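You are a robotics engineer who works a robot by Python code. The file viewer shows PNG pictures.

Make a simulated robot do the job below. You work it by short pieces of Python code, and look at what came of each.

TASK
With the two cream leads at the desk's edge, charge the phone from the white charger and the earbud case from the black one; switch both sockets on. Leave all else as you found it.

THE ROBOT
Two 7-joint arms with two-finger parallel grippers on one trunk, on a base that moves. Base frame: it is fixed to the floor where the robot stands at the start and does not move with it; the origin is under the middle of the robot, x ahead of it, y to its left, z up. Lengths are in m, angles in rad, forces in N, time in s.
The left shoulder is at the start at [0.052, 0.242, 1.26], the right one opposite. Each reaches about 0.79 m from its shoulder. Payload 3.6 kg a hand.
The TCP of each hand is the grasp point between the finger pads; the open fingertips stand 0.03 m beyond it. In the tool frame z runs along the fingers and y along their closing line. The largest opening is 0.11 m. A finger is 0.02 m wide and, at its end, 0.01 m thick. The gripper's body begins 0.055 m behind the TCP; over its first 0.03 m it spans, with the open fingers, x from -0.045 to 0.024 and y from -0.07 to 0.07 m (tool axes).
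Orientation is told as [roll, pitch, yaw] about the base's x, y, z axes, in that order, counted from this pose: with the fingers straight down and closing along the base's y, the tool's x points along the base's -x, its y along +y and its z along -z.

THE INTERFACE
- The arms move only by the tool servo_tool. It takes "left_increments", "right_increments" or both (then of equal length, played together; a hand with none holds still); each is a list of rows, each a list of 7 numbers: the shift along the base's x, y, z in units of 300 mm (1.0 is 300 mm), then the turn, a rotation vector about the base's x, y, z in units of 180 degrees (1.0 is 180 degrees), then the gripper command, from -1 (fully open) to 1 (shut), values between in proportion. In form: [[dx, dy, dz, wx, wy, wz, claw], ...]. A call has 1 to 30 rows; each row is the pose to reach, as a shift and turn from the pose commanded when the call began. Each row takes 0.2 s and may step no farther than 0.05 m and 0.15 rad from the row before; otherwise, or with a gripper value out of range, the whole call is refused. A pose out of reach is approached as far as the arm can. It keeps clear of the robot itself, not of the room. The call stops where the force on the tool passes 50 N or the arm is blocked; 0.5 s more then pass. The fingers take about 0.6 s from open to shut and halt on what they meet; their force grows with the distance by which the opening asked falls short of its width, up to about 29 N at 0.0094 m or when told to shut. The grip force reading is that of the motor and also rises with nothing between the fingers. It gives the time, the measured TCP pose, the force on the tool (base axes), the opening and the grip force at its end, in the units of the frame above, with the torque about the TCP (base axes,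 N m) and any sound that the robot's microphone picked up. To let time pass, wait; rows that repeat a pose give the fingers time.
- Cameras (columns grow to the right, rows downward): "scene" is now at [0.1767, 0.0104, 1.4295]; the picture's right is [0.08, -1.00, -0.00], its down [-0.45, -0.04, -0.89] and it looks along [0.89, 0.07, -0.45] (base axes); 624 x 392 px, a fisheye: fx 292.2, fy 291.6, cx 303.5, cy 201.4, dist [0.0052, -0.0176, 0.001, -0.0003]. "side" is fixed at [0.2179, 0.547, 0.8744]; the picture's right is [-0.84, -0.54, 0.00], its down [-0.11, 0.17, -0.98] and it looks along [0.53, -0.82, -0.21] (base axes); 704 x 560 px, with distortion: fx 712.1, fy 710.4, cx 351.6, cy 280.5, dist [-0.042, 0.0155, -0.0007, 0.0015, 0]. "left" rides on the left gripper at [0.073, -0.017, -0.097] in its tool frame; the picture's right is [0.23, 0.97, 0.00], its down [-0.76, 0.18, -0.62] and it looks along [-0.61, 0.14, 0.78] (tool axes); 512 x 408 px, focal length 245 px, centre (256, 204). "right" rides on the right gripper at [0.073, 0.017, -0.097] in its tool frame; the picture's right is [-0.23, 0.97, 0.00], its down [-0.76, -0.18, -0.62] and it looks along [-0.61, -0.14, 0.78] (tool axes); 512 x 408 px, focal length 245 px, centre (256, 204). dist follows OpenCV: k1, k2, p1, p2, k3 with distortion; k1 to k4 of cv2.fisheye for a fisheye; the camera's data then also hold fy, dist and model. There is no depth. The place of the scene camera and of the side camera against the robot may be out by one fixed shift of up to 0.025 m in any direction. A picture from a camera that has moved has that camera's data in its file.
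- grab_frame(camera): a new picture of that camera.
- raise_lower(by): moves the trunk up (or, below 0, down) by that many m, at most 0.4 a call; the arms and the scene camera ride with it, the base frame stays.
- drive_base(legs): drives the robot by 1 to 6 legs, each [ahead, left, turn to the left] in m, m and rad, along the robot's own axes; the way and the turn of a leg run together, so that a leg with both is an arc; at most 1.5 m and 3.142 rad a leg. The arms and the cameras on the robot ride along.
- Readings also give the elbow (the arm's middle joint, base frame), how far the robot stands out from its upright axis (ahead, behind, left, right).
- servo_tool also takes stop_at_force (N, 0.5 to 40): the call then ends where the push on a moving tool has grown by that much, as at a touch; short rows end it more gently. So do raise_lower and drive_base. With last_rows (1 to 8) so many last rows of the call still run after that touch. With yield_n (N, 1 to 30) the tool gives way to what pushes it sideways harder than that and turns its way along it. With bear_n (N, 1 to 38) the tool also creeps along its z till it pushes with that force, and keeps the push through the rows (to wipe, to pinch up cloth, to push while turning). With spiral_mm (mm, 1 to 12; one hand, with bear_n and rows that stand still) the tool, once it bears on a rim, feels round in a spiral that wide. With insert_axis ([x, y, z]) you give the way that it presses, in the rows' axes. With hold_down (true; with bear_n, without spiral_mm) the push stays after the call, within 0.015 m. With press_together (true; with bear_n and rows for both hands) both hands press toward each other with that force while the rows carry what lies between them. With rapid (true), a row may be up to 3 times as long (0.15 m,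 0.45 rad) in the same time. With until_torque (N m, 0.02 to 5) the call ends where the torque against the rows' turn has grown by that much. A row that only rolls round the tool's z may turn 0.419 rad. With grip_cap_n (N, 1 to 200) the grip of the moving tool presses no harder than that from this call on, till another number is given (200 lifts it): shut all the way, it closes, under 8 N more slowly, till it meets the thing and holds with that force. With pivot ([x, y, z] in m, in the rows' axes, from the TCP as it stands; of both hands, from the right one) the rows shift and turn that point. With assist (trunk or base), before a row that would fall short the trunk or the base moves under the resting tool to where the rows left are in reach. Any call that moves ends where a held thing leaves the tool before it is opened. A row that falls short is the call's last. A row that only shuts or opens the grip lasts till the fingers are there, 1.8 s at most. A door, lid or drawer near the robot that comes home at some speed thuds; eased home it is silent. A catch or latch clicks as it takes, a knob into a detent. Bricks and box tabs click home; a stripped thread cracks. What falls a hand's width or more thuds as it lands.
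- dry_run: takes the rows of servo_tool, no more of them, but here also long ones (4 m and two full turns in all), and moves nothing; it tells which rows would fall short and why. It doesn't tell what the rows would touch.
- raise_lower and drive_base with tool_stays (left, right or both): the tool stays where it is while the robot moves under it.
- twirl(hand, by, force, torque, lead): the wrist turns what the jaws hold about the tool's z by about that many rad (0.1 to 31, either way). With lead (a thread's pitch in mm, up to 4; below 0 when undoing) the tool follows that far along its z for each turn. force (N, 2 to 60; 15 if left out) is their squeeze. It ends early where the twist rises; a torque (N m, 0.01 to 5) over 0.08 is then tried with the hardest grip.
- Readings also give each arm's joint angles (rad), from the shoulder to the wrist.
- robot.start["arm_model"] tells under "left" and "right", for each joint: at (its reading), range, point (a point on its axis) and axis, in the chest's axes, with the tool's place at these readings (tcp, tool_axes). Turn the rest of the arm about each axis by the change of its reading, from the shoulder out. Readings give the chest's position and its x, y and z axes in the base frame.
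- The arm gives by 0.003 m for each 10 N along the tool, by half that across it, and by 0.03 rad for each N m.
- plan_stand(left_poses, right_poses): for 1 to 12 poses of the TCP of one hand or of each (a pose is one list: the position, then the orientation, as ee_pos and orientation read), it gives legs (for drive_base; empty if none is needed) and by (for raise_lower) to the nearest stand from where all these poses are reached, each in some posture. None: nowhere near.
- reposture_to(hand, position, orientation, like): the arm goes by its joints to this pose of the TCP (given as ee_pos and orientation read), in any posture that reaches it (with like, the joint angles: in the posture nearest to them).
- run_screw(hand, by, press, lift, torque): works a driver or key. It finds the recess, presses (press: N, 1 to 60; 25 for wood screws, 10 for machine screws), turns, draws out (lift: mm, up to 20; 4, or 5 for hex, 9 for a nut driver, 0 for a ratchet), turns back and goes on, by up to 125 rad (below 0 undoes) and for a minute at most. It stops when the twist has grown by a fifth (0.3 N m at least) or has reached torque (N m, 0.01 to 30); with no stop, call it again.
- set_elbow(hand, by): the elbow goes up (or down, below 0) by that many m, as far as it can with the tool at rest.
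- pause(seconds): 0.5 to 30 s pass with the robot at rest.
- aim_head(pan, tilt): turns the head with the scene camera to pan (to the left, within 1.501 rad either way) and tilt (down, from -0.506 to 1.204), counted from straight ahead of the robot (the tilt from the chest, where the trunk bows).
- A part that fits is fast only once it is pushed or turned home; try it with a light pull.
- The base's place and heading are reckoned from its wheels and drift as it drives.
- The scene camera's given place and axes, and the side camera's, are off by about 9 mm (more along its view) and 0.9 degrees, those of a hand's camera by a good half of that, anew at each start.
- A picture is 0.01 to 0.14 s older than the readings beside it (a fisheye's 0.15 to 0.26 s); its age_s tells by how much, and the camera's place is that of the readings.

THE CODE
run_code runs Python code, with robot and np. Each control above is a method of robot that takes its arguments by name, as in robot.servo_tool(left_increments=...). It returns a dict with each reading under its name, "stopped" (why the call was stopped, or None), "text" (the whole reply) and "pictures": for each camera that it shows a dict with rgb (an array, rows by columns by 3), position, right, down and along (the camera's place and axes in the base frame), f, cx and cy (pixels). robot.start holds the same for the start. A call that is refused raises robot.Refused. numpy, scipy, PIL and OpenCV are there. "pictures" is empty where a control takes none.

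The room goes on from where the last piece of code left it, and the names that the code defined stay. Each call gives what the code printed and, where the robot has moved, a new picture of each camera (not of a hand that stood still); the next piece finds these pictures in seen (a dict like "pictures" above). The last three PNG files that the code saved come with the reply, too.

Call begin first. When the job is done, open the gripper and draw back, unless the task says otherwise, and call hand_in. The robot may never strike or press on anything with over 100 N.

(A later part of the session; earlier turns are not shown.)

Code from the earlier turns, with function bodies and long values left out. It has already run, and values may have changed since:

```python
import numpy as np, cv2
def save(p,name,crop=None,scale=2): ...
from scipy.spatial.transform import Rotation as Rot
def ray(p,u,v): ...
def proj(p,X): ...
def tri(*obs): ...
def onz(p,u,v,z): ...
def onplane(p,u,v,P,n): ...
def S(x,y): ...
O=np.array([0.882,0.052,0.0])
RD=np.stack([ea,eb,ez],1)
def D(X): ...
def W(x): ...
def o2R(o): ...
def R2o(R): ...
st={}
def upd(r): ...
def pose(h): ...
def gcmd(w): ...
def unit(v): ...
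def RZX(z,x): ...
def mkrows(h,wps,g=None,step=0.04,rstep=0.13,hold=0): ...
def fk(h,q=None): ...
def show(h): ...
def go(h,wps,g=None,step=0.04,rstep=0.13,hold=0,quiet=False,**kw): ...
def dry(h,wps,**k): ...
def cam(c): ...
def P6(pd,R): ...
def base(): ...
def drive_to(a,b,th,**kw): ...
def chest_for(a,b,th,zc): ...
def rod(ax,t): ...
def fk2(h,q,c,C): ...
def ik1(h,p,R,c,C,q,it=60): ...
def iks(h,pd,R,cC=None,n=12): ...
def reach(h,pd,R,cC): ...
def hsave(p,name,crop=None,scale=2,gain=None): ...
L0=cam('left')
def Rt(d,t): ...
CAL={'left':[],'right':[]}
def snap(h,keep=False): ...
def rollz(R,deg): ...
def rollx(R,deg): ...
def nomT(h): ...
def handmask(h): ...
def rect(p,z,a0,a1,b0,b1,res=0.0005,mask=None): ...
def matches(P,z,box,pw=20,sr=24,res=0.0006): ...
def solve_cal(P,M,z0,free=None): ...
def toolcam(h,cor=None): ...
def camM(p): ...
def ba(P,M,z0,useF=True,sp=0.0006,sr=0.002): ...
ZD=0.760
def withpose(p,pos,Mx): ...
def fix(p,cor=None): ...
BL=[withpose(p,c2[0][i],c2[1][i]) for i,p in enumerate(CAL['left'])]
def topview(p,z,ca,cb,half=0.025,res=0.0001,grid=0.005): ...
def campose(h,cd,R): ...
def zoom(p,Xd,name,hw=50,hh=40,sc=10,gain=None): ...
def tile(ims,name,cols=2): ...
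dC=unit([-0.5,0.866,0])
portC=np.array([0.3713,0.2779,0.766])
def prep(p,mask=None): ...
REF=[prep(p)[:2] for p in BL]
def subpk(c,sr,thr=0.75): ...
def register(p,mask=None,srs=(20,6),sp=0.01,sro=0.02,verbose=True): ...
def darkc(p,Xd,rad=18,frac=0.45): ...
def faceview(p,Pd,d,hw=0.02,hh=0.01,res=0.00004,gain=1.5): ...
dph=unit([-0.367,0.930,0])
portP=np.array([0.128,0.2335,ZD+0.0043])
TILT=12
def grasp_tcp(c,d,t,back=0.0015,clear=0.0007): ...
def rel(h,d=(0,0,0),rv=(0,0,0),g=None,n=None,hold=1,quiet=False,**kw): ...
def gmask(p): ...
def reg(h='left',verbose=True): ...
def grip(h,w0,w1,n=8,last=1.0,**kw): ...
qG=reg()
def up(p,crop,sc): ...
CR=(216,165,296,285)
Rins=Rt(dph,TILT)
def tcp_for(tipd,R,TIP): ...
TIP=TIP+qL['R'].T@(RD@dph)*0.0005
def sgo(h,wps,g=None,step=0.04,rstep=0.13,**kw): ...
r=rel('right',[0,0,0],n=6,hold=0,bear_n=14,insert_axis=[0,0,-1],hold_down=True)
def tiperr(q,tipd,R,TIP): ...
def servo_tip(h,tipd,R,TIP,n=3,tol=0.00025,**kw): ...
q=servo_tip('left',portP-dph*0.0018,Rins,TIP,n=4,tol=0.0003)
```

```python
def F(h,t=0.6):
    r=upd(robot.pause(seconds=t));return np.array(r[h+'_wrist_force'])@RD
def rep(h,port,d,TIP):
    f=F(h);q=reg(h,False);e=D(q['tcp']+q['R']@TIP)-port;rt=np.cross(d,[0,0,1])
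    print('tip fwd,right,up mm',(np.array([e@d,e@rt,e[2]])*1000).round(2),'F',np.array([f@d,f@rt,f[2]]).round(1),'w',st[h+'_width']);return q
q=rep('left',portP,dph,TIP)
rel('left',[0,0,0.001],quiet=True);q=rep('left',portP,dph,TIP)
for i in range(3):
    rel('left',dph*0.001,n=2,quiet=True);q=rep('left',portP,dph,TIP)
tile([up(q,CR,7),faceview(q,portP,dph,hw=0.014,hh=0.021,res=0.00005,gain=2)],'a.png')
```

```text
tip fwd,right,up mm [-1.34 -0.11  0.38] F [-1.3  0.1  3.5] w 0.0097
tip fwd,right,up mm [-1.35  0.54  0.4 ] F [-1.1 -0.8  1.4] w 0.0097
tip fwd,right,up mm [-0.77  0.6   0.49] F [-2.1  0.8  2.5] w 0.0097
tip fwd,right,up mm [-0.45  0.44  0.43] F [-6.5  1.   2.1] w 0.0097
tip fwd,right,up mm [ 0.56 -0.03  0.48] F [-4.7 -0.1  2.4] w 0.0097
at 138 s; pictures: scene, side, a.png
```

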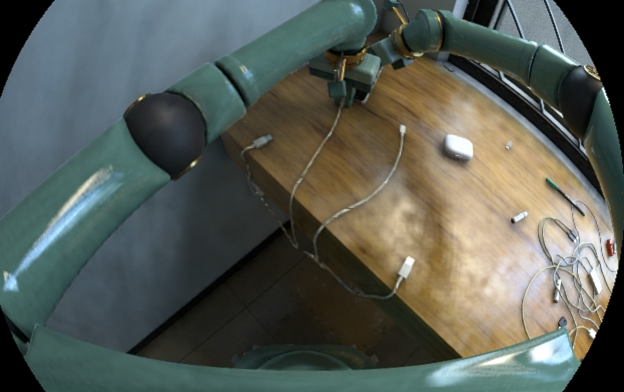

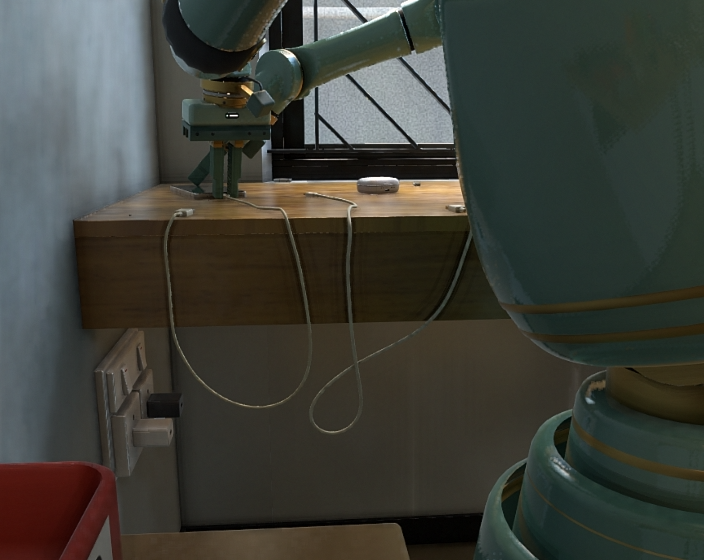

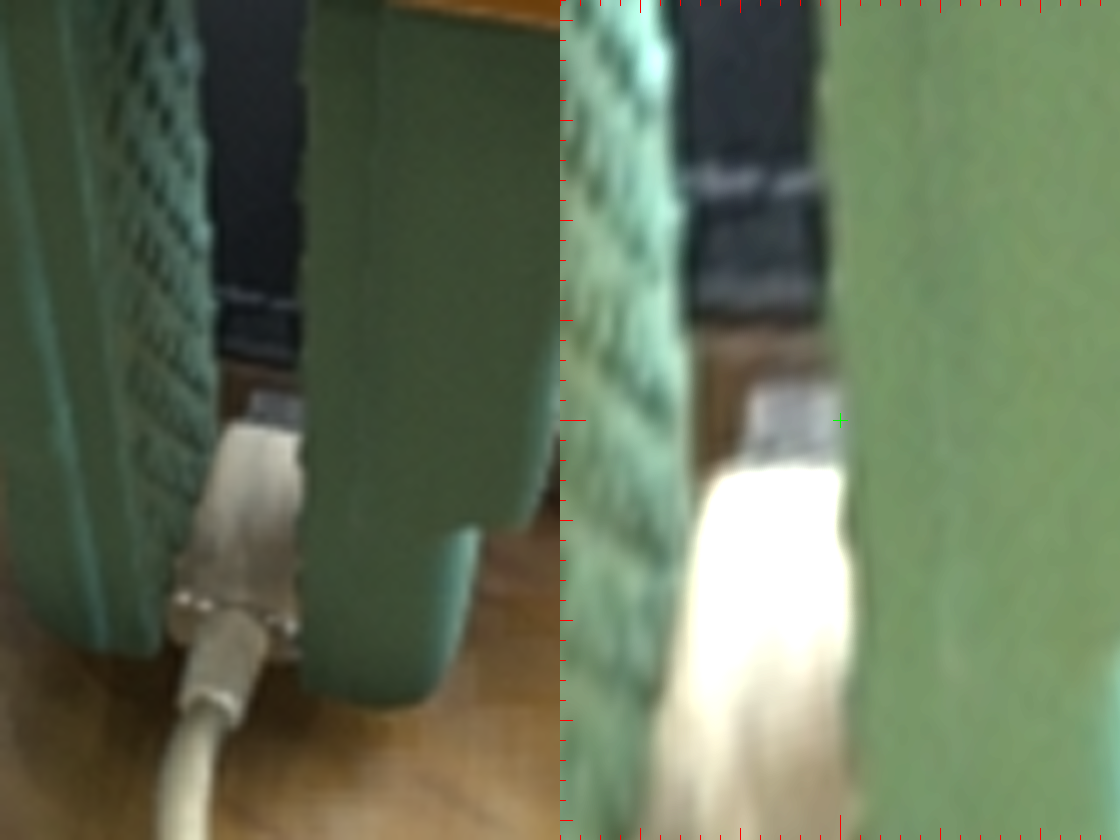

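```python
def snd(r):
    for k in r:
        if 'sound' in k or 'heard' in k or 'micro' in k: print(k,r[k])
rel('left',[0,0,0.0005],quiet=True)
for i in range(5):
    r=rel('left',dph*0.001,n=2,quiet=True);snd(r);q=rep('left',portP,dph,TIP)
    if np.array(st['left_wrist_force'])@RD@dph<-13: break
print(r['text'])
tile([up(q,CR,7),faceview(q,portP,dph,hw=0.014,hh=0.021,res=0.00005,gain=2)],'a.png')
```

```text
tip fwd,right,up mm [ 0.98 -0.09  0.48] F [-6.   0.3  0.4] w 0.0097
tip fwd,right,up mm [ 1.59 -0.21  0.41] F [-6.5  1.   1.8] w 0.0097
tip fwd,right,up mm [ 2.46 -0.18  0.44] F [-7.5  0.2  2.7] w 0.0097
tip fwd,right,up mm [ 3.55 -0.25  0.41] F [-9.6 -1.7  3.2] w 0.0097
tip fwd,right,up mm [ 3.86 -0.13  0.46] F [-10.7   0.7   3. ] w 0.0097
clock: 144.9
left_ee_pos: [0.9033, -0.2015, 0.7927]
left_orientation: [-0.003, -0.198, -0.545]
left_wrist_force: [-8.6, 5.0, 3.0]
left_wrist_torque: [0.11, 0.22, 0.0]
left_width: 0.0097
left_finger_force: 26.6
left_joint angles: [1.41, -0.267, -0.941, 0.771, 1.258, -1.855, 0.969]
left_elbow: [0.6849, 0.0391, 0.9569]
right_ee_pos: [1.0192, -0.2845, 0.7983]
right_orientation: [0.07, 0.744, -2.463]
right_wrist_force: [3.4, -1.8, 13.8]
right_still pressing with: 14
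right_wrist_torque: [0.08, -0.23, 0.0]
right_width: 0.0001
right_finger_force: 23.1
right_joint angles: [1.737, 0.442, -1.857, 0.993, -1.438, 0.583, -0.473]
right_elbow: [0.6547, -0.4489, 1.0251]
left joints allow a turn about the tool's z of: [3.84, -2.094]
trunk travel left (down, up): [-0.185, 0.578]
robot x, y, heading: [0.2753, -0.0574, -0.097]
stands out: [0.783, 0.317, 0.308, 0.422]
chest position: [0.3776, -0.069, 1.0711]
chest axes: [[0.9589, -0.0947, -0.2674], [0.0982, 0.9952, -0.0003], [0.2661, -0.0259, 0.9636]]
head pan, tilt: [0.0, 1.1]
at 146 s; pictures: scene, left, side, a.png
```

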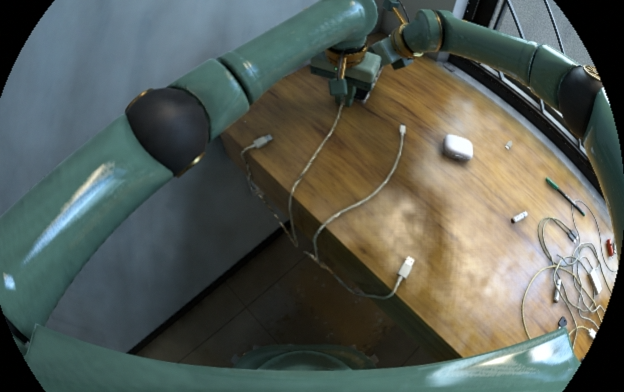

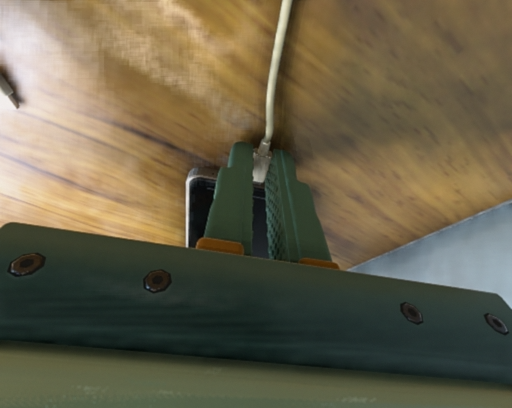

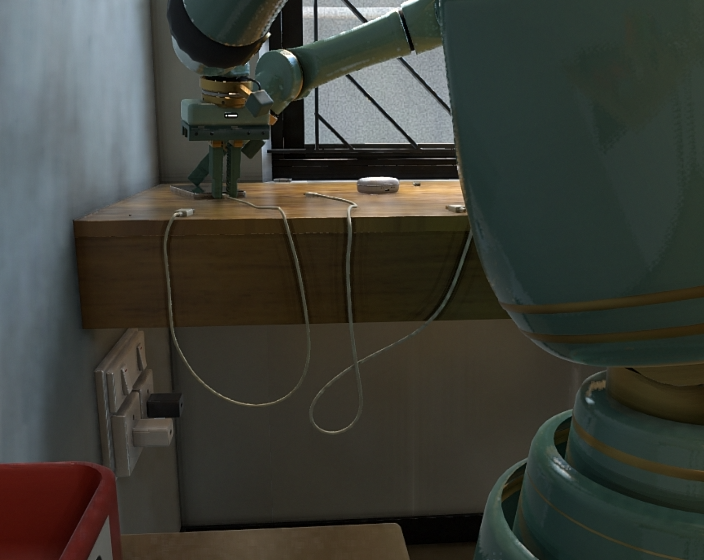

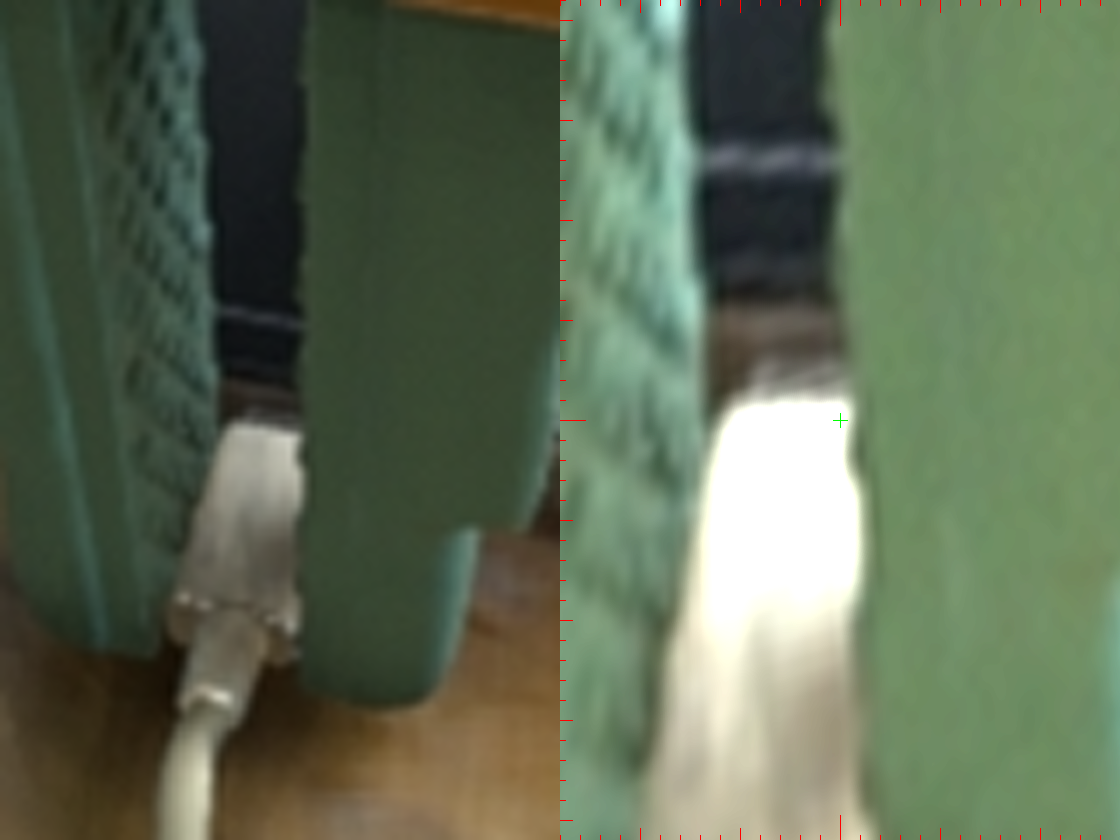

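```python
rel('left',[0,0,0.0005],quiet=True)
ims=[]
for i in range(6):
    r=rel('left',dph*0.001,n=2,quiet=True);snd(r);q=rep('left',portP,dph,TIP);print('   R',np.array(st['right_wrist_force'])@RD@dph)
    ims.append(faceview(q,portP+dph*0.002,dph,hw=0.008,hh=0.012,res=0.00005,gain=1.6))
    if np.array(st['left_wrist_force'])@RD@dph<-16.5: break
tile(ims,'a.png',3)
```

```text
heard snap
tip fwd,right,up mm [ 6.28 -0.03  0.57] F [-8.2  0.2  2.9] w 0.0097
   R 4.271087391407991
tip fwd,right,up mm [ 7.17 -0.29  0.38] F [-7.7  1.4  1.3] w 0.0097
   R 5.280994167213941
tip fwd,right,up mm [ 7.55 -0.26  0.54] F [-8.2  1.   0. ] w 0.0097
   R 3.8630619648035167
tip fwd,right,up mm [ 7.84 -0.23  0.55] F [-11.   -0.4   1.3] w 0.0097
   R 6.309703125813486
tip fwd,right,up mm [ 8.67 -0.22  0.48] F [-11.9  -0.7   2. ] w 0.0097
   R 7.646592502388476
tip fwd,right,up mm [10.76 -0.48  0.44] F [-13.7   1.2  -0.2] w 0.0097
   R 8.67530146098802
at 154 s; pictures: scene, left, side, a.png
```

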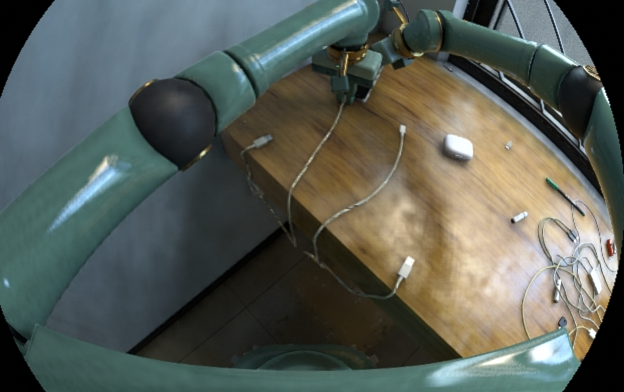

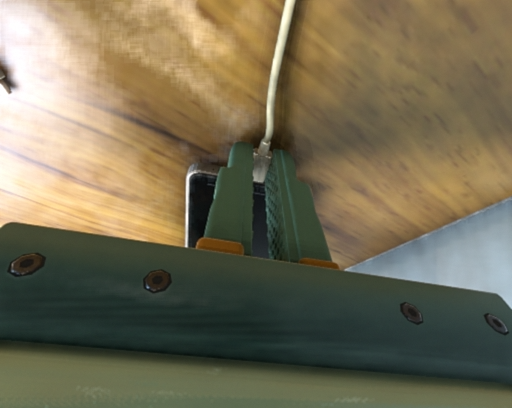

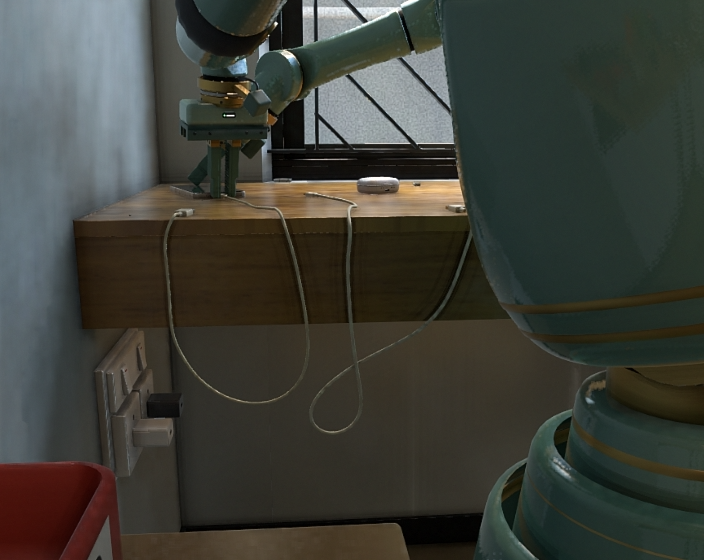

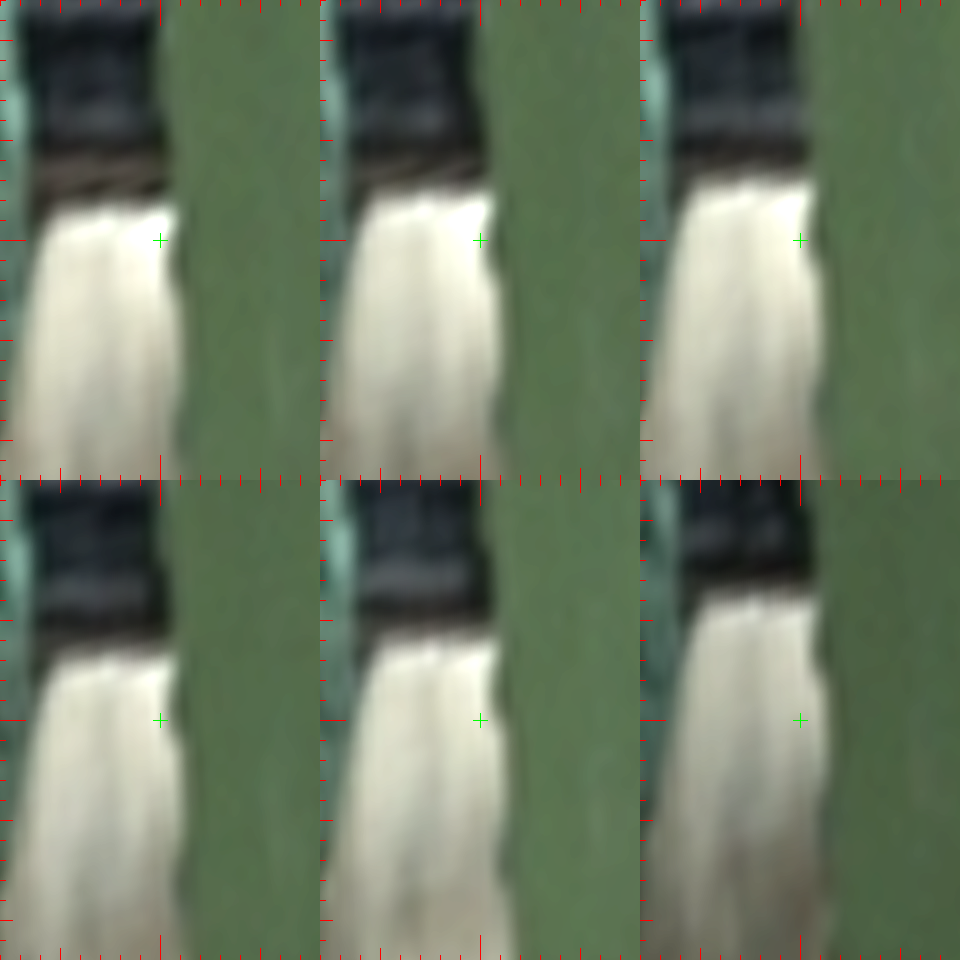

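```python
rel('left',-dph*0.002,n=2,quiet=True);q=rep('left',portP,dph,TIP)
grip('left',0.009,0.03,n=4,last=None)
rel('left',[0,0,0.035],n=4)
r=rel('right',[0,0,0.006],n=3,quiet=True);snd(r)
r=rel('right',[0.03,0,0.05],n=3);snd(r)
rel('left',-dph*0.02+[0,0,0.01],g=-1.,n=4,hold=2)
q=reg();tile([topview(q,ZD+0.007,0.128,0.232,half=0.03,res=0.00012),up(q,(206,190,306,290),5)],'a.png')
```

```text
tip fwd,right,up mm [10.75 -0.35  0.5 ] F [-4.  -1.3  1. ] w 0.0097
left D [0.1339 0.2222 0.7938] z [-0.073   0.1974 -0.9776] x [ 0.3651 -0.9069 -0.2104] w 0.0299 gf 0.0 F [-0.0834 -0.9397  0.7   ] elbow [ 0.1702 -0.104   0.9638] wrist [0.1472 0.1854 0.9786] q [1.428, -0.286, -0.939, 0.717, 1.239, -1.81, 0.935]
left D [0.1333 0.2224 0.8283] z [-0.073   0.1974 -0.9776] x [ 0.3651 -0.9069 -0.2104] w 0.0299 gf 0.1 F [0.0816 0.4397 0.6   ] elbow [ 0.1627 -0.1017  0.9789] wrist [0.148  0.1853 1.014 ] q [1.466, -0.283, -0.897, 0.771, 1.293, -1.925, 1.002]
right D [0.1246 0.3509 0.8451] z [-0.6677  0.0396 -0.7433] x [-0.7443 -0.0182  0.6676] w 0.0001 gf 22.5 F [ 0.0372 -0.7801  0.    ] elbow [0.5221 0.2811 1.0687] wrist [0.2521 0.3432 0.987 ] q [1.881, 0.585, -1.916, 1.237, -1.517, 0.632, -0.333]
left D [0.1414 0.2037 0.8384] z [-0.073   0.1974 -0.9776] x [ 0.3651 -0.9069 -0.2104] w 0.1101 gf 0.1 F [-0.0993  0.2004  0.1   ] elbow [ 0.1535 -0.1141  0.9573] wrist [0.1553 0.1664 1.0248] q [1.408, -0.218, -0.887, 0.983, 1.365, -2.086, 1.152]
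reg n 50 px 0.12 dTCP mm [-0.96  0.01  0.52] drot mrad [-0.5 -1.  -2.1]
at 162 s; pictures: scene, right, left, side, a.png
```

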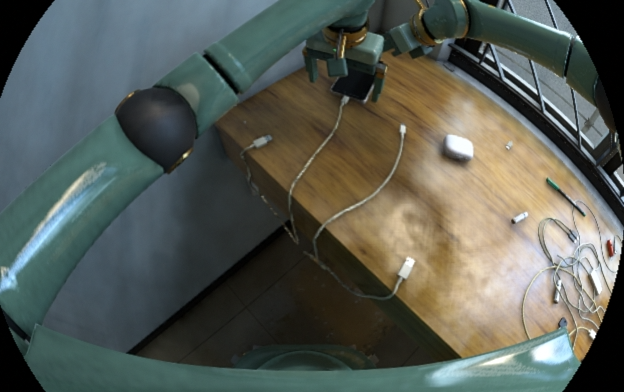

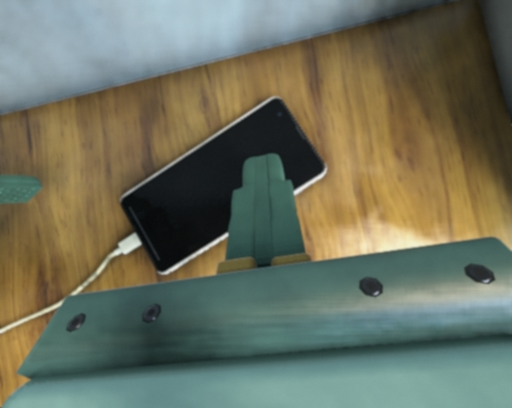

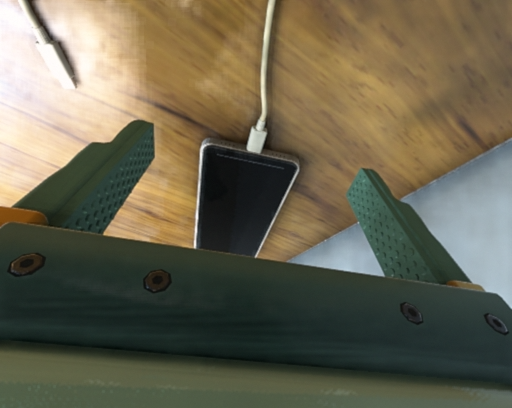

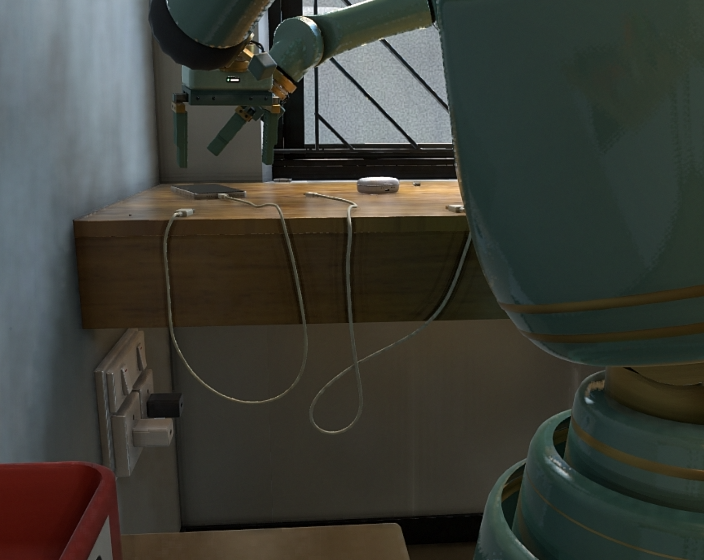

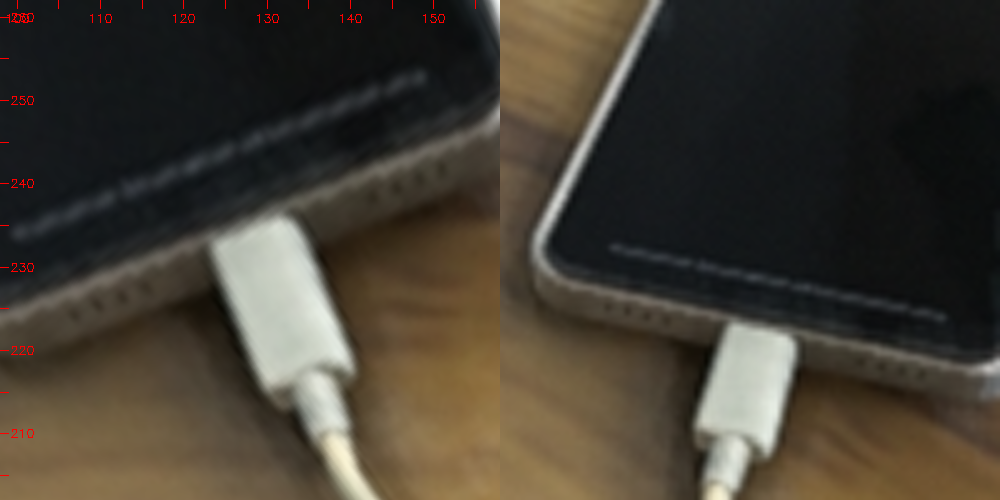

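```python
def best_views(X,P,n=4):
    out=[]
    for i,p in enumerate(P):
        u,v=proj(p,W(X));z=(W(X)-p['position'])@p['along']
        if z>0 and 15<u<497 and 15<v<393 and handmask(p['hand'])[int(v),int(u)]: out.append((z,i))
    return [i for z,i in sorted(out)[:n]]
BR=[register(p,verbose=False) for p in CAL['right']]
L0['hand']='left'
idx=best_views([0.11,0.035,ZD],BL+BR);print(idx)
tile([topview((BL+BR)[i],ZD+0.008,0.105,0.035,half=0.05,res=0.0002) for i in idx],'a.png')
idx=best_views([0.425,0.037,ZD],BL+BR);print(idx)
if idx: tile([topview((BL+BR)[i],ZD+0.008,0.42,0.035,half=0.05,res=0.0002) for i in idx],'b.png')
```

```text
[5, 8, 11]
[18]
at 162 s; pictures: a.png, b.png
```

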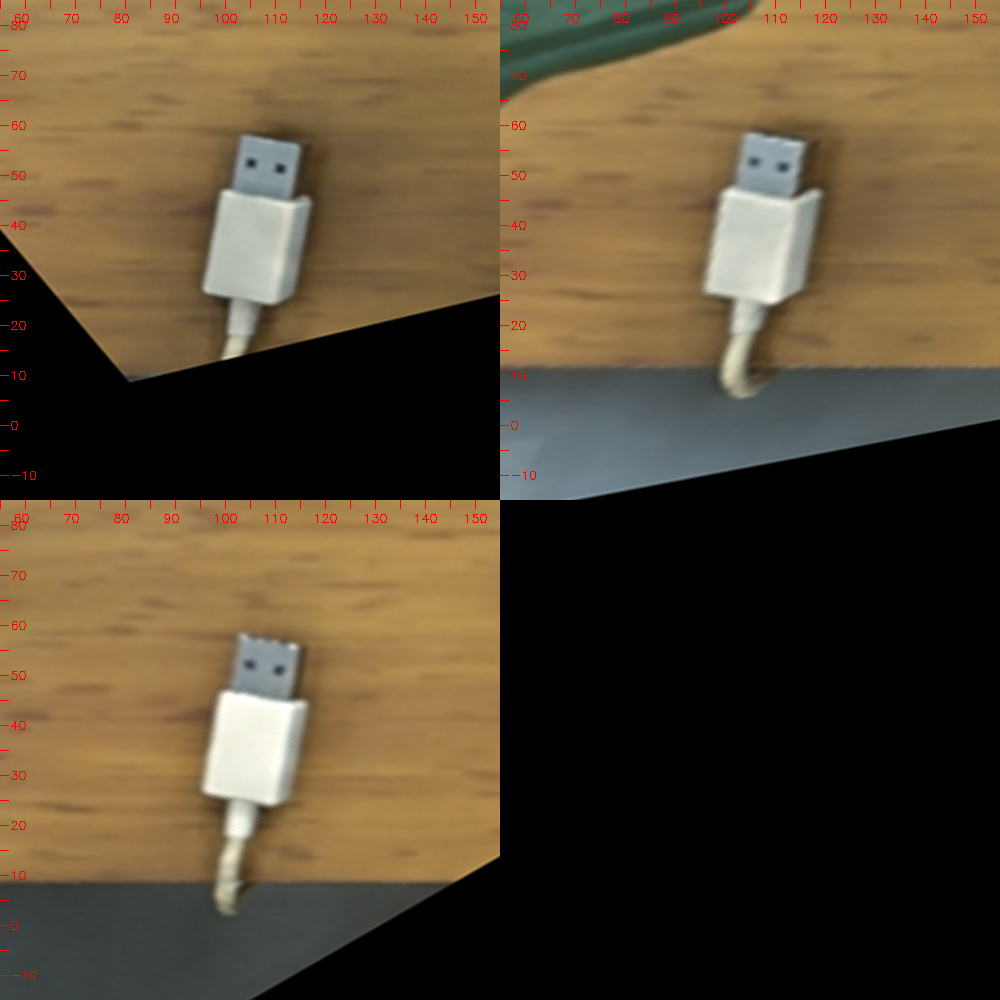

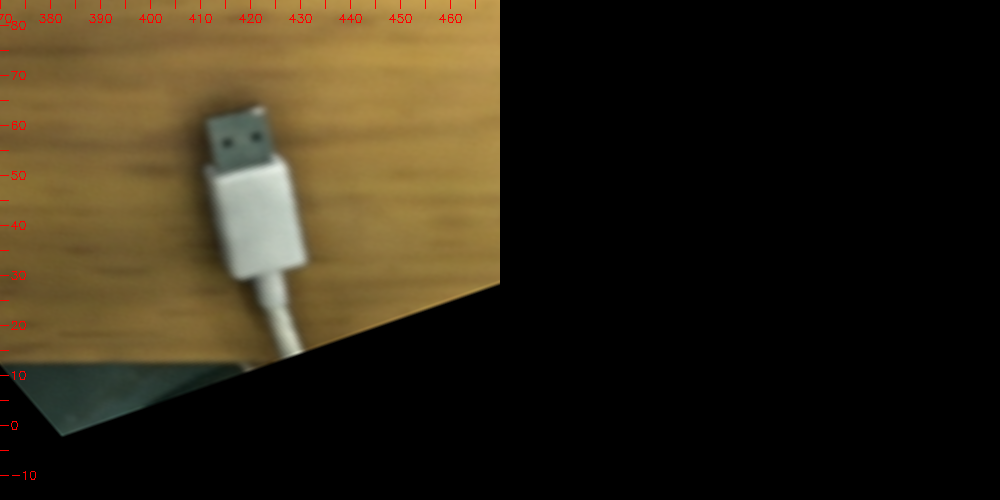

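```python
dB=unit([-0.50,0.866,0])
sgo('right',[(W([0.2,0.35,0.89]),None),(W([0.40,0.36,0.89]),RZX([-0.75,-0.15,-0.65],[-1,-0.2,0.5]))])
sgo('left',[(W([0.16,0.20,0.87]),None),(W([0.24,0.20,0.87]),Rt(dB,18))])
r=drive_to(0.67,-0.28,-0.42,tool_stays='both');show('left');show('right')
q=reg('left')
```

```text
right D [0.3983 0.3586 0.8908] z [-0.7485 -0.145  -0.6471] x [-0.6342 -0.1289  0.7624] w 0.0001 gf 22.8 F [ 0.4397 -0.0816  0.3   ] elbow [0.7911 0.2499 1.0624] wrist [0.5419 0.3867 1.0134] q [1.913, 1.48, -1.815, 1.824, -1.161, 0.867, -1.175]
left D [0.2403 0.2009 0.8707] z [-0.1552  0.2616 -0.9526] x [ 0.4698 -0.8287 -0.3041] w 0.1101 gf 0.0 F [-0.3191  0.2412  0.5   ] elbow [ 0.1748 -0.1046  0.958 ] wrist [0.2697 0.1512 1.053 ] q [1.41, -0.283, -1.058, 1.236, 1.454, -2.234, 1.682]
base D [ 0.6667 -0.274 ] head [-0.4765  0.8792] th -0.427 out [0.73, 0.302, 0.418, 0.438] chest [ 0.6206 -0.189   1.0727]
left D [0.2413 0.2023 0.871 ] z [-0.1492  0.2639 -0.9529] x [ 0.4691 -0.8295 -0.3032] w 0.1101 gf 0.2 F [ 0.078  -0.5603 -1.3   ] elbow [ 0.1864 -0.104   0.9387] wrist [0.2707 0.1514 1.0514] q [1.325, 0.394, -0.864, 1.611, 1.651, -2.309, 1.695]
right D [0.4018 0.3607 0.8899] z [-0.7469 -0.1497 -0.6479] x [-0.6349 -0.129   0.7617] w 0.0001 gf 22.4 F [0.8209 0.257  0.2   ] elbow [0.7967 0.2554 1.0607] wrist [0.5437 0.3882 1.0133] q [1.829, 0.501, -1.74, 1.194, -1.082, 0.869, -1.152]
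reg n 60 px 0.09 dTCP mm [-1.85 -1.8   1.03] drot mrad [ 2.6 -3.2 -0.4]
at 172 s; pictures: scene, right, left, side
```

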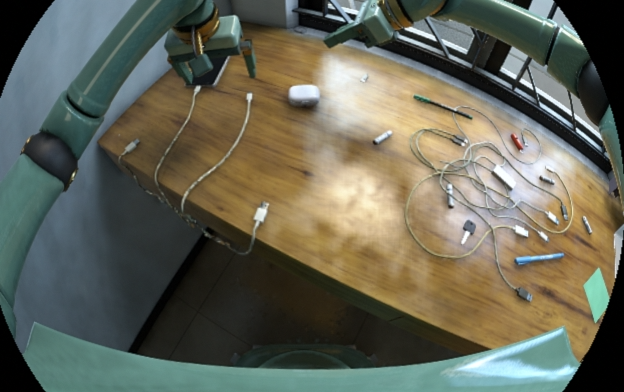

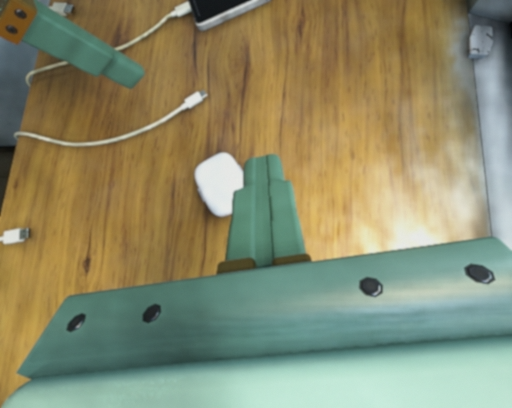

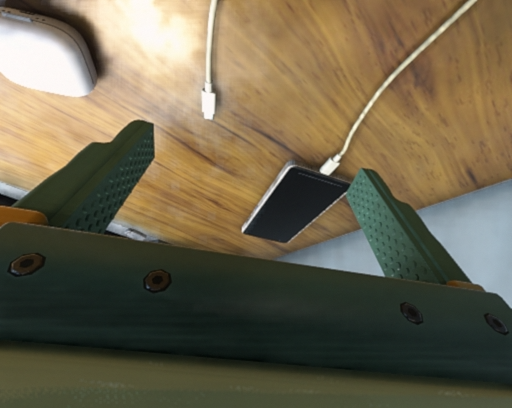

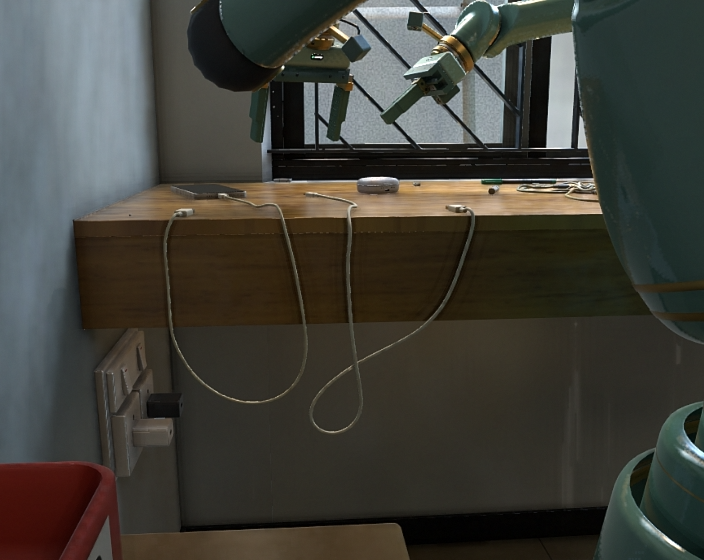

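```python
sgo('right',[(W([0.55,0.38,0.89]),None)],quiet=True)
VC=[]
for pd,R in [([0.33,0.22,0.87],Rt(dC,10)),([0.37,0.27,0.85],Rt(dC,0)),([0.39,0.22,0.84],Rt([-0.8,0.7],20)),([0.36,0.24,0.84],Rt([0,1],25))]:
    sgo('left',[(W(pd),R)],hold=2,quiet=True);q=register(snap('left'));VC.append(q)
    if 'R' in q: REF.append(prep(q)[:2])
R=Rt(dC,50);tp=campose('left',portC-dC*0.095+[0,0,0.058],R);print(D(tp))
sgo('left',[(tp+[0,0,0.03],R),(tp,R)],hold=2,step=0.02)
q=register(snap('left'));VC.append(q)
tile([topview(p,ZD+0.013,0.36,0.30,half=0.05,res=0.0002) for p in VC[:4]],'a.png')
tile([faceview(p,portC,dC,hw=0.0125,hh=0.008,res=0.00005,gain=2) for p in VC+[BL[2]]],'b.png')
```

```text
reg n 35 px 0.12 dTCP mm [-3.1  -1.14  0.83] drot mrad [-1.1  0.1  1.5]
reg n 42 px 0.07 dTCP mm [-3.17 -2.18  0.55] drot mrad [0.2 0.3 3. ]
reg n 49 px 0.07 dTCP mm [-3.24 -0.76  0.73] drot mrad [-0.9 -2.8  0.9]
reg n 35 px 0.08 dTCP mm [-2.86 -2.19 -0.29] drot mrad [-1.1 -1.8  2.8]
[0.3501 0.2818 0.8151]
left D [0.3504 0.2823 0.8155] z [-0.3821  0.6649 -0.6417] x [ 0.3248 -0.5535 -0.7669] w 0.1101 gf 0.0 F [ 0.4397 -0.0816 -0.1   ] elbow [ 0.2576 -0.0771  0.8856] wrist [0.4227 0.1554 0.937 ] q [1.173, 0.159, -1.143, 1.587, 0.634, -1.772, 1.707]
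reg n 33 px 0.12 dTCP mm [-3.15 -1.96 -0.23] drot mrad [-0.4 -2.8  1.7]
at 180 s; pictures: scene, right, left, side, a.png, b.png
```

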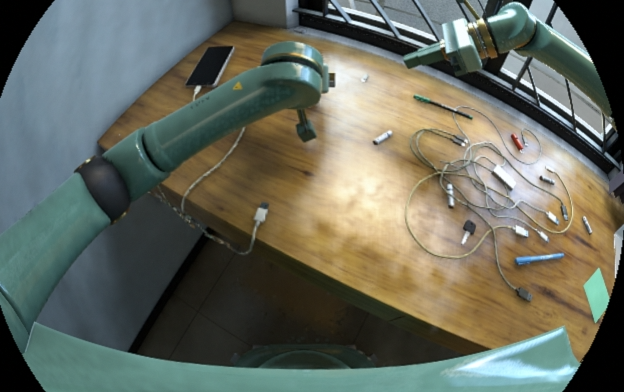

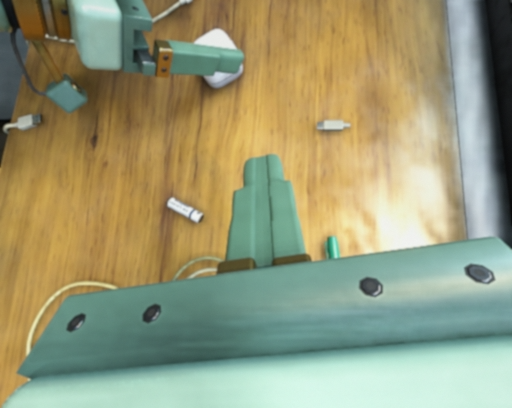

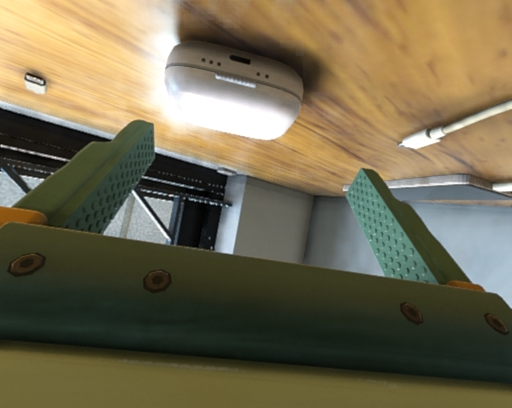

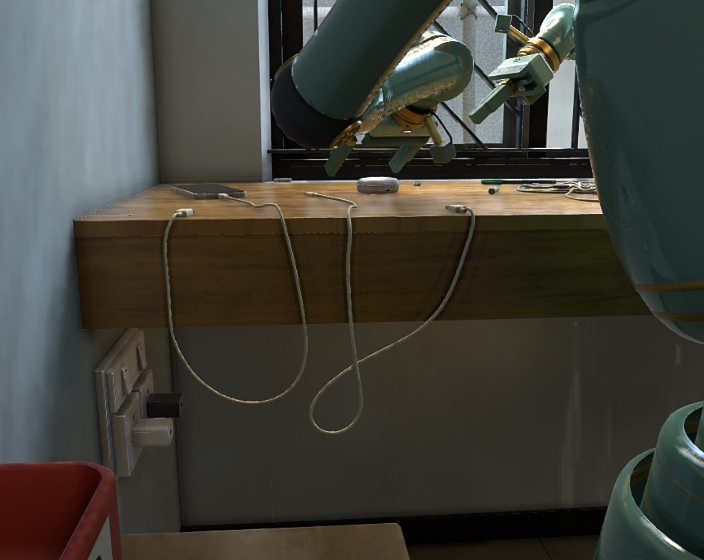

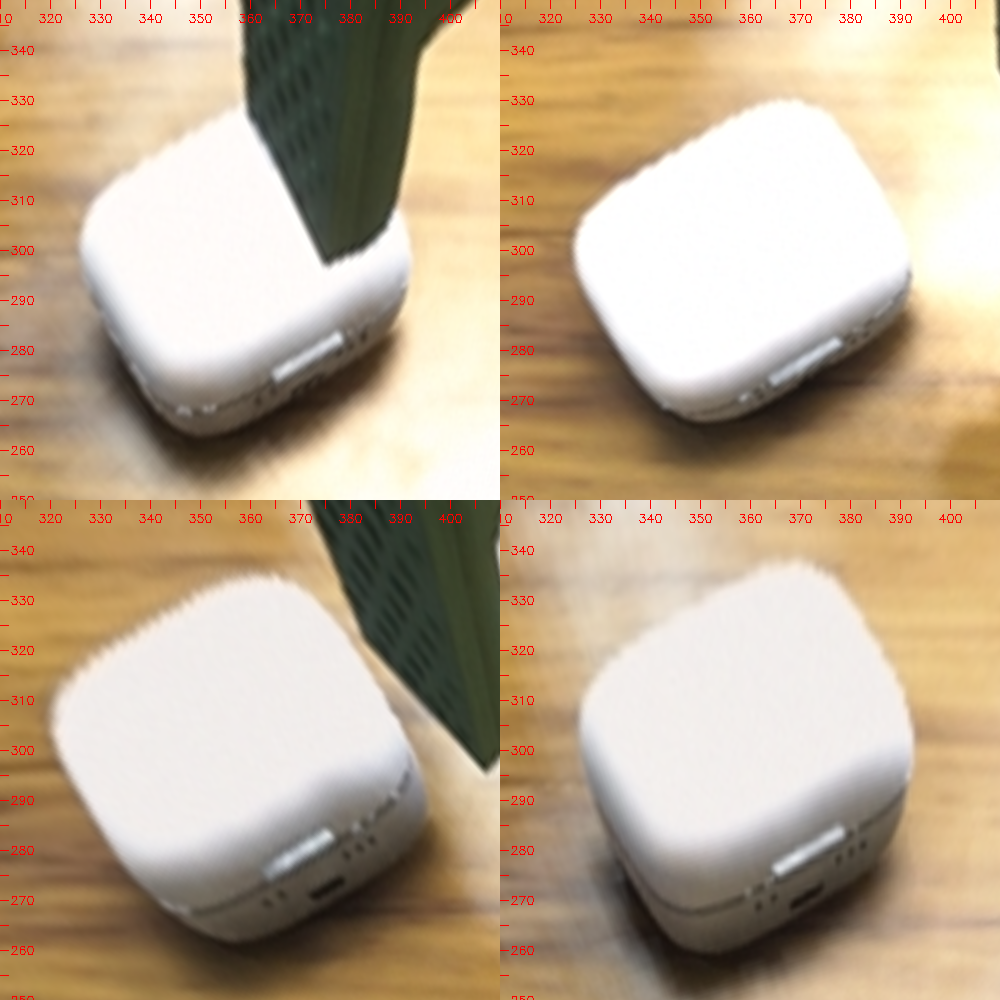

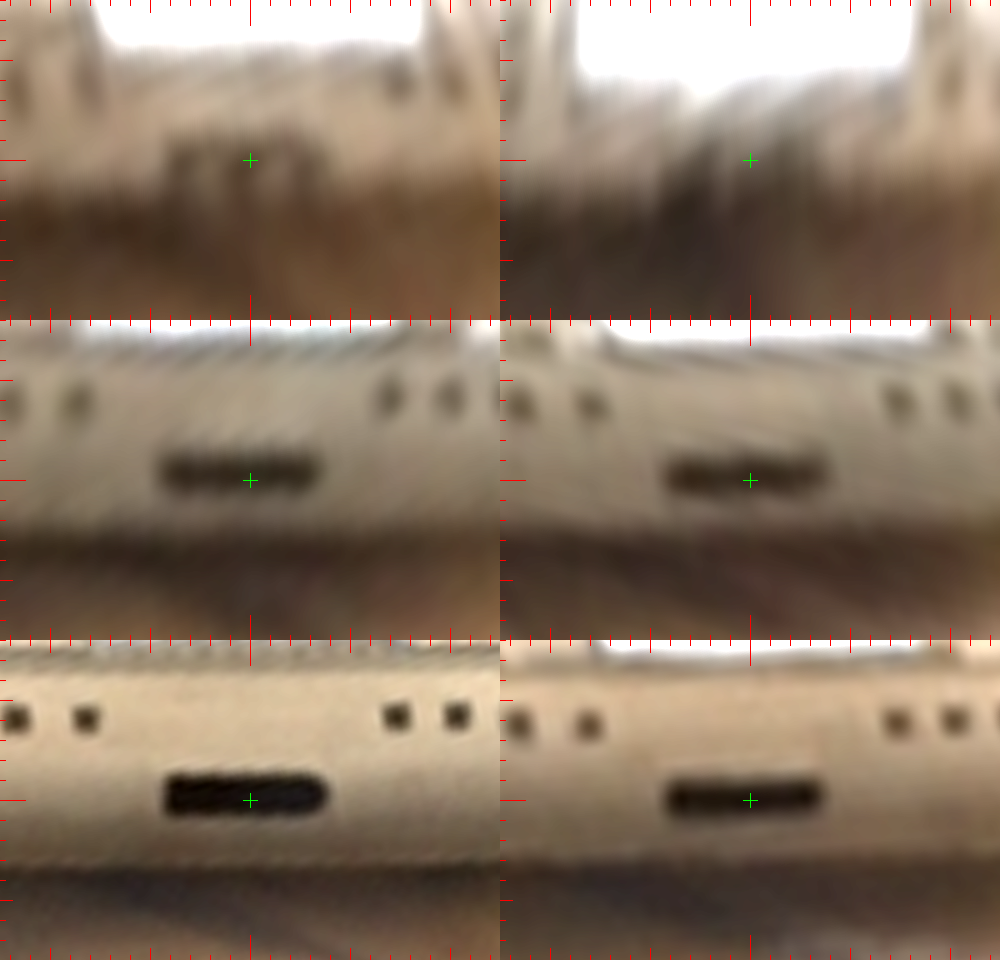

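```python
O=O+RD@np.array([0.0031,0.0016,0])
dC=unit([-0.492,0.870,0]);portC=portC+np.cross(dC,[0,0,1])*-0.00025;portC[2]=ZD+0.0066
cB=np.array([0.2573,0.2505,ZD+0.003]);dB=unit([-0.49,0.87,0])
tp,Rg=grasp_tcp(cB,dB,TILT)
sgo('left',[(W([0.34,0.26,0.86]),Rt(dC,30)),(tp+[0,0,0.05],Rg)],hold=2,quiet=True)
q1=reg()
sgo('left',[(tp+[0,0,0.013],Rg)],g=gcmd(0.034),step=0.012,hold=3)
q2=reg();print((q2['tcp']-tp)@RD*1000,Rot.from_matrix(Rg@q2['R'].T).as_rotvec()@RD)
tile([topview(p,ZD+0.006,0.257,0.25) for p in (q1,q2)],'a.png')
```

```text
reg n 50 px 0.08 dTCP mm [ 0.27 -0.11  0.29] drot mrad [-0.7 -4.7  0.5]
left D [0.2605 0.2436 0.8054] z [-0.1015  0.1843 -0.9776] x [ 0.4838 -0.8495 -0.2104] w 0.0347 gf 0.0 F [-0.3209 -0.2588  0.3   ] elbow [ 0.241  -0.0657  0.9111] wrist [0.2783 0.2079 0.9898] q [1.248, 0.168, -0.778, 1.274, 1.391, -2.189, 1.463]
reg n 38 px 0.17 dTCP mm [-0.54 -0.38 -0.1 ] drot mrad [-1.1 -2.3  0.3]
[-0.8974 -0.1746 13.3587] [-0.0026  0.0036 -0.0045]
at 184 s; pictures: scene, left, side, a.png
```

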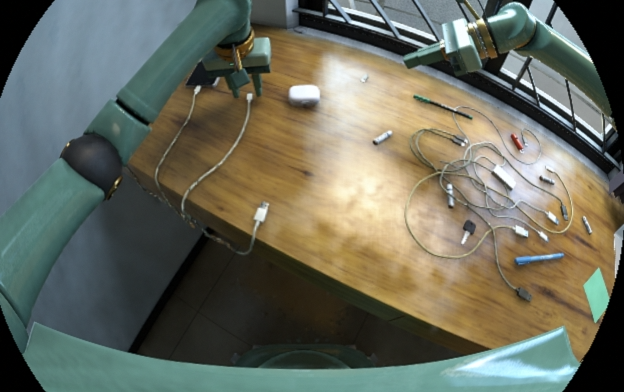

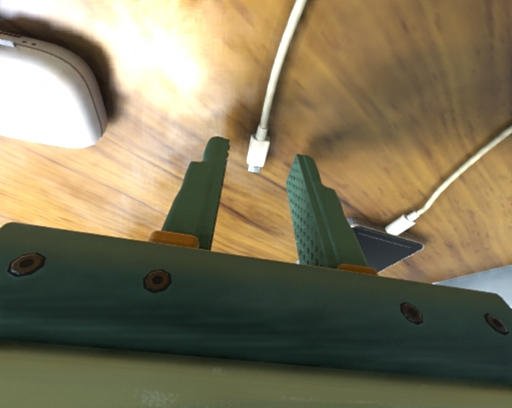

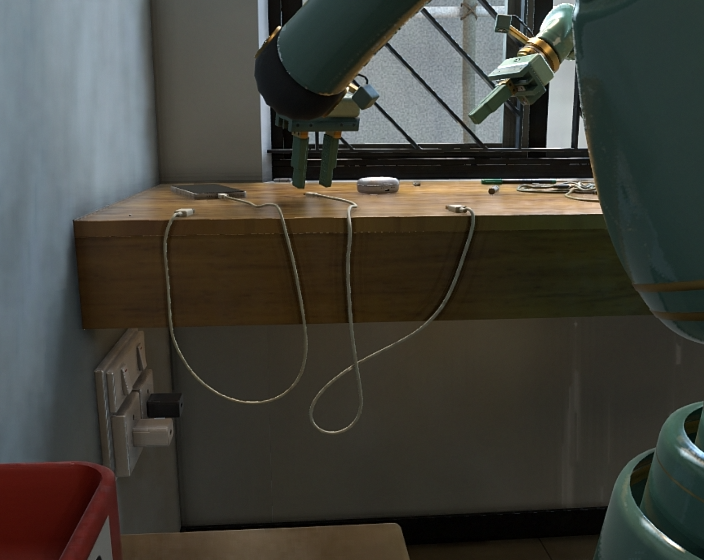

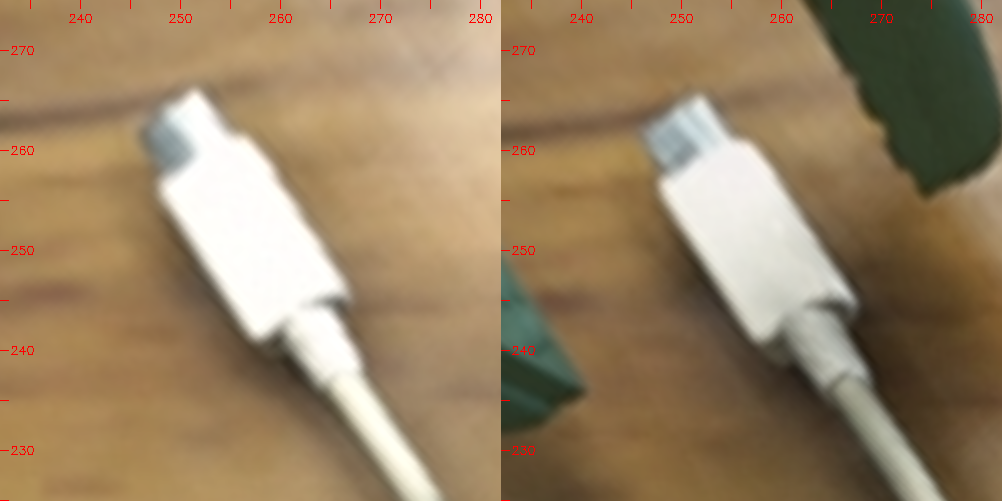

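```python
cB=np.array([0.2575,0.2508,ZD+0.003]);dB=unit([-0.527,0.85,0])
tp,Rg=grasp_tcp(cB,dB,TILT)
Z0=np.zeros(3)
q=servo_tip('left',D(tp)+[0,0,0.004],Rg,Z0,n=2,tol=0.0004)
r=rel('left',[0,0,-0.006],n=12,hold=0,stop_at_force=2.5)
q_open=reg();print((q_open['tcp']-tp)@RD*1000,F('left'))
rel('left',[0,0,0.0003],quiet=True)
grip('left',0.028,0.006,n=6)
qG2=reg();print((qG2['tcp']-tp)@RD*1000,Rot.from_matrix(Rg@qG2['R'].T).as_rotvec()@RD)
tile([up(qG,CR,7),up(qG2,CR,7)],'a.png')
TIPB=qG2['R'].T@(W([*(cB+dB*0.0168)[:2],ZD+0.003])-qG2['tcp']);print(TIP,TIPB)
```

```text
err mm [ 1.47  0.58 -9.24] mrad [-2.9  3.5 37.1] F [-0.3209 -0.2588  0.3   ]
err mm [-0.1  -0.33  0.12] mrad [ 0.9  2.3 -2.7] F [-0.2235 -0.9592  0.1   ]
STOPPED stopped in row 12 (left hand): the force on the tool changed by as much as was asked; the commanded pose now lies on the row's line, as far along as the tool got
left D [0.2605 0.2441 0.791 ] z [-0.1048  0.1757 -0.9789] x [ 0.5139 -0.8331 -0.2045] w 0.0347 gf 0.0 F [ 0.1011  0.2996 -0.1   ] elbow [ 0.2399 -0.0702  0.9077] wrist [0.2811 0.2097 0.9776] q [1.234, 0.159, -0.787, 1.253, 1.353, -2.154, 1.475]
reg n 26 px 0.15 dTCP mm [ 0.42 -0.46  0.05] drot mrad [1.9 3.  4.1]
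[ 0.093  -0.4402  0.3826] [ 0.8404  0.117  -0.2   ]
left D [0.2618 0.2431 0.7913] z [-0.1089  0.18   -0.9776] x [ 0.5141 -0.8315 -0.2104] w 0.0096 gf 26.8 F [ 0.039  -0.2801  0.4   ] elbow [ 0.2422 -0.0714  0.9082] wrist [0.2821 0.2084 0.9764] q [1.229, 0.162, -0.789, 1.262, 1.347, -2.152, 1.477]
reg n 31 px 0.16 dTCP mm [0.26 0.47 0.3 ] drot mrad [-2.2 -3.1  3.5]
[ 0.3241 -0.502   0.4173] [-0.001   0.0034 -0.0018]
[-0.0177  0.0002  0.0333] [-0.0185  0.0001  0.0336]
at 191 s; pictures: scene, left, side, a.png
```

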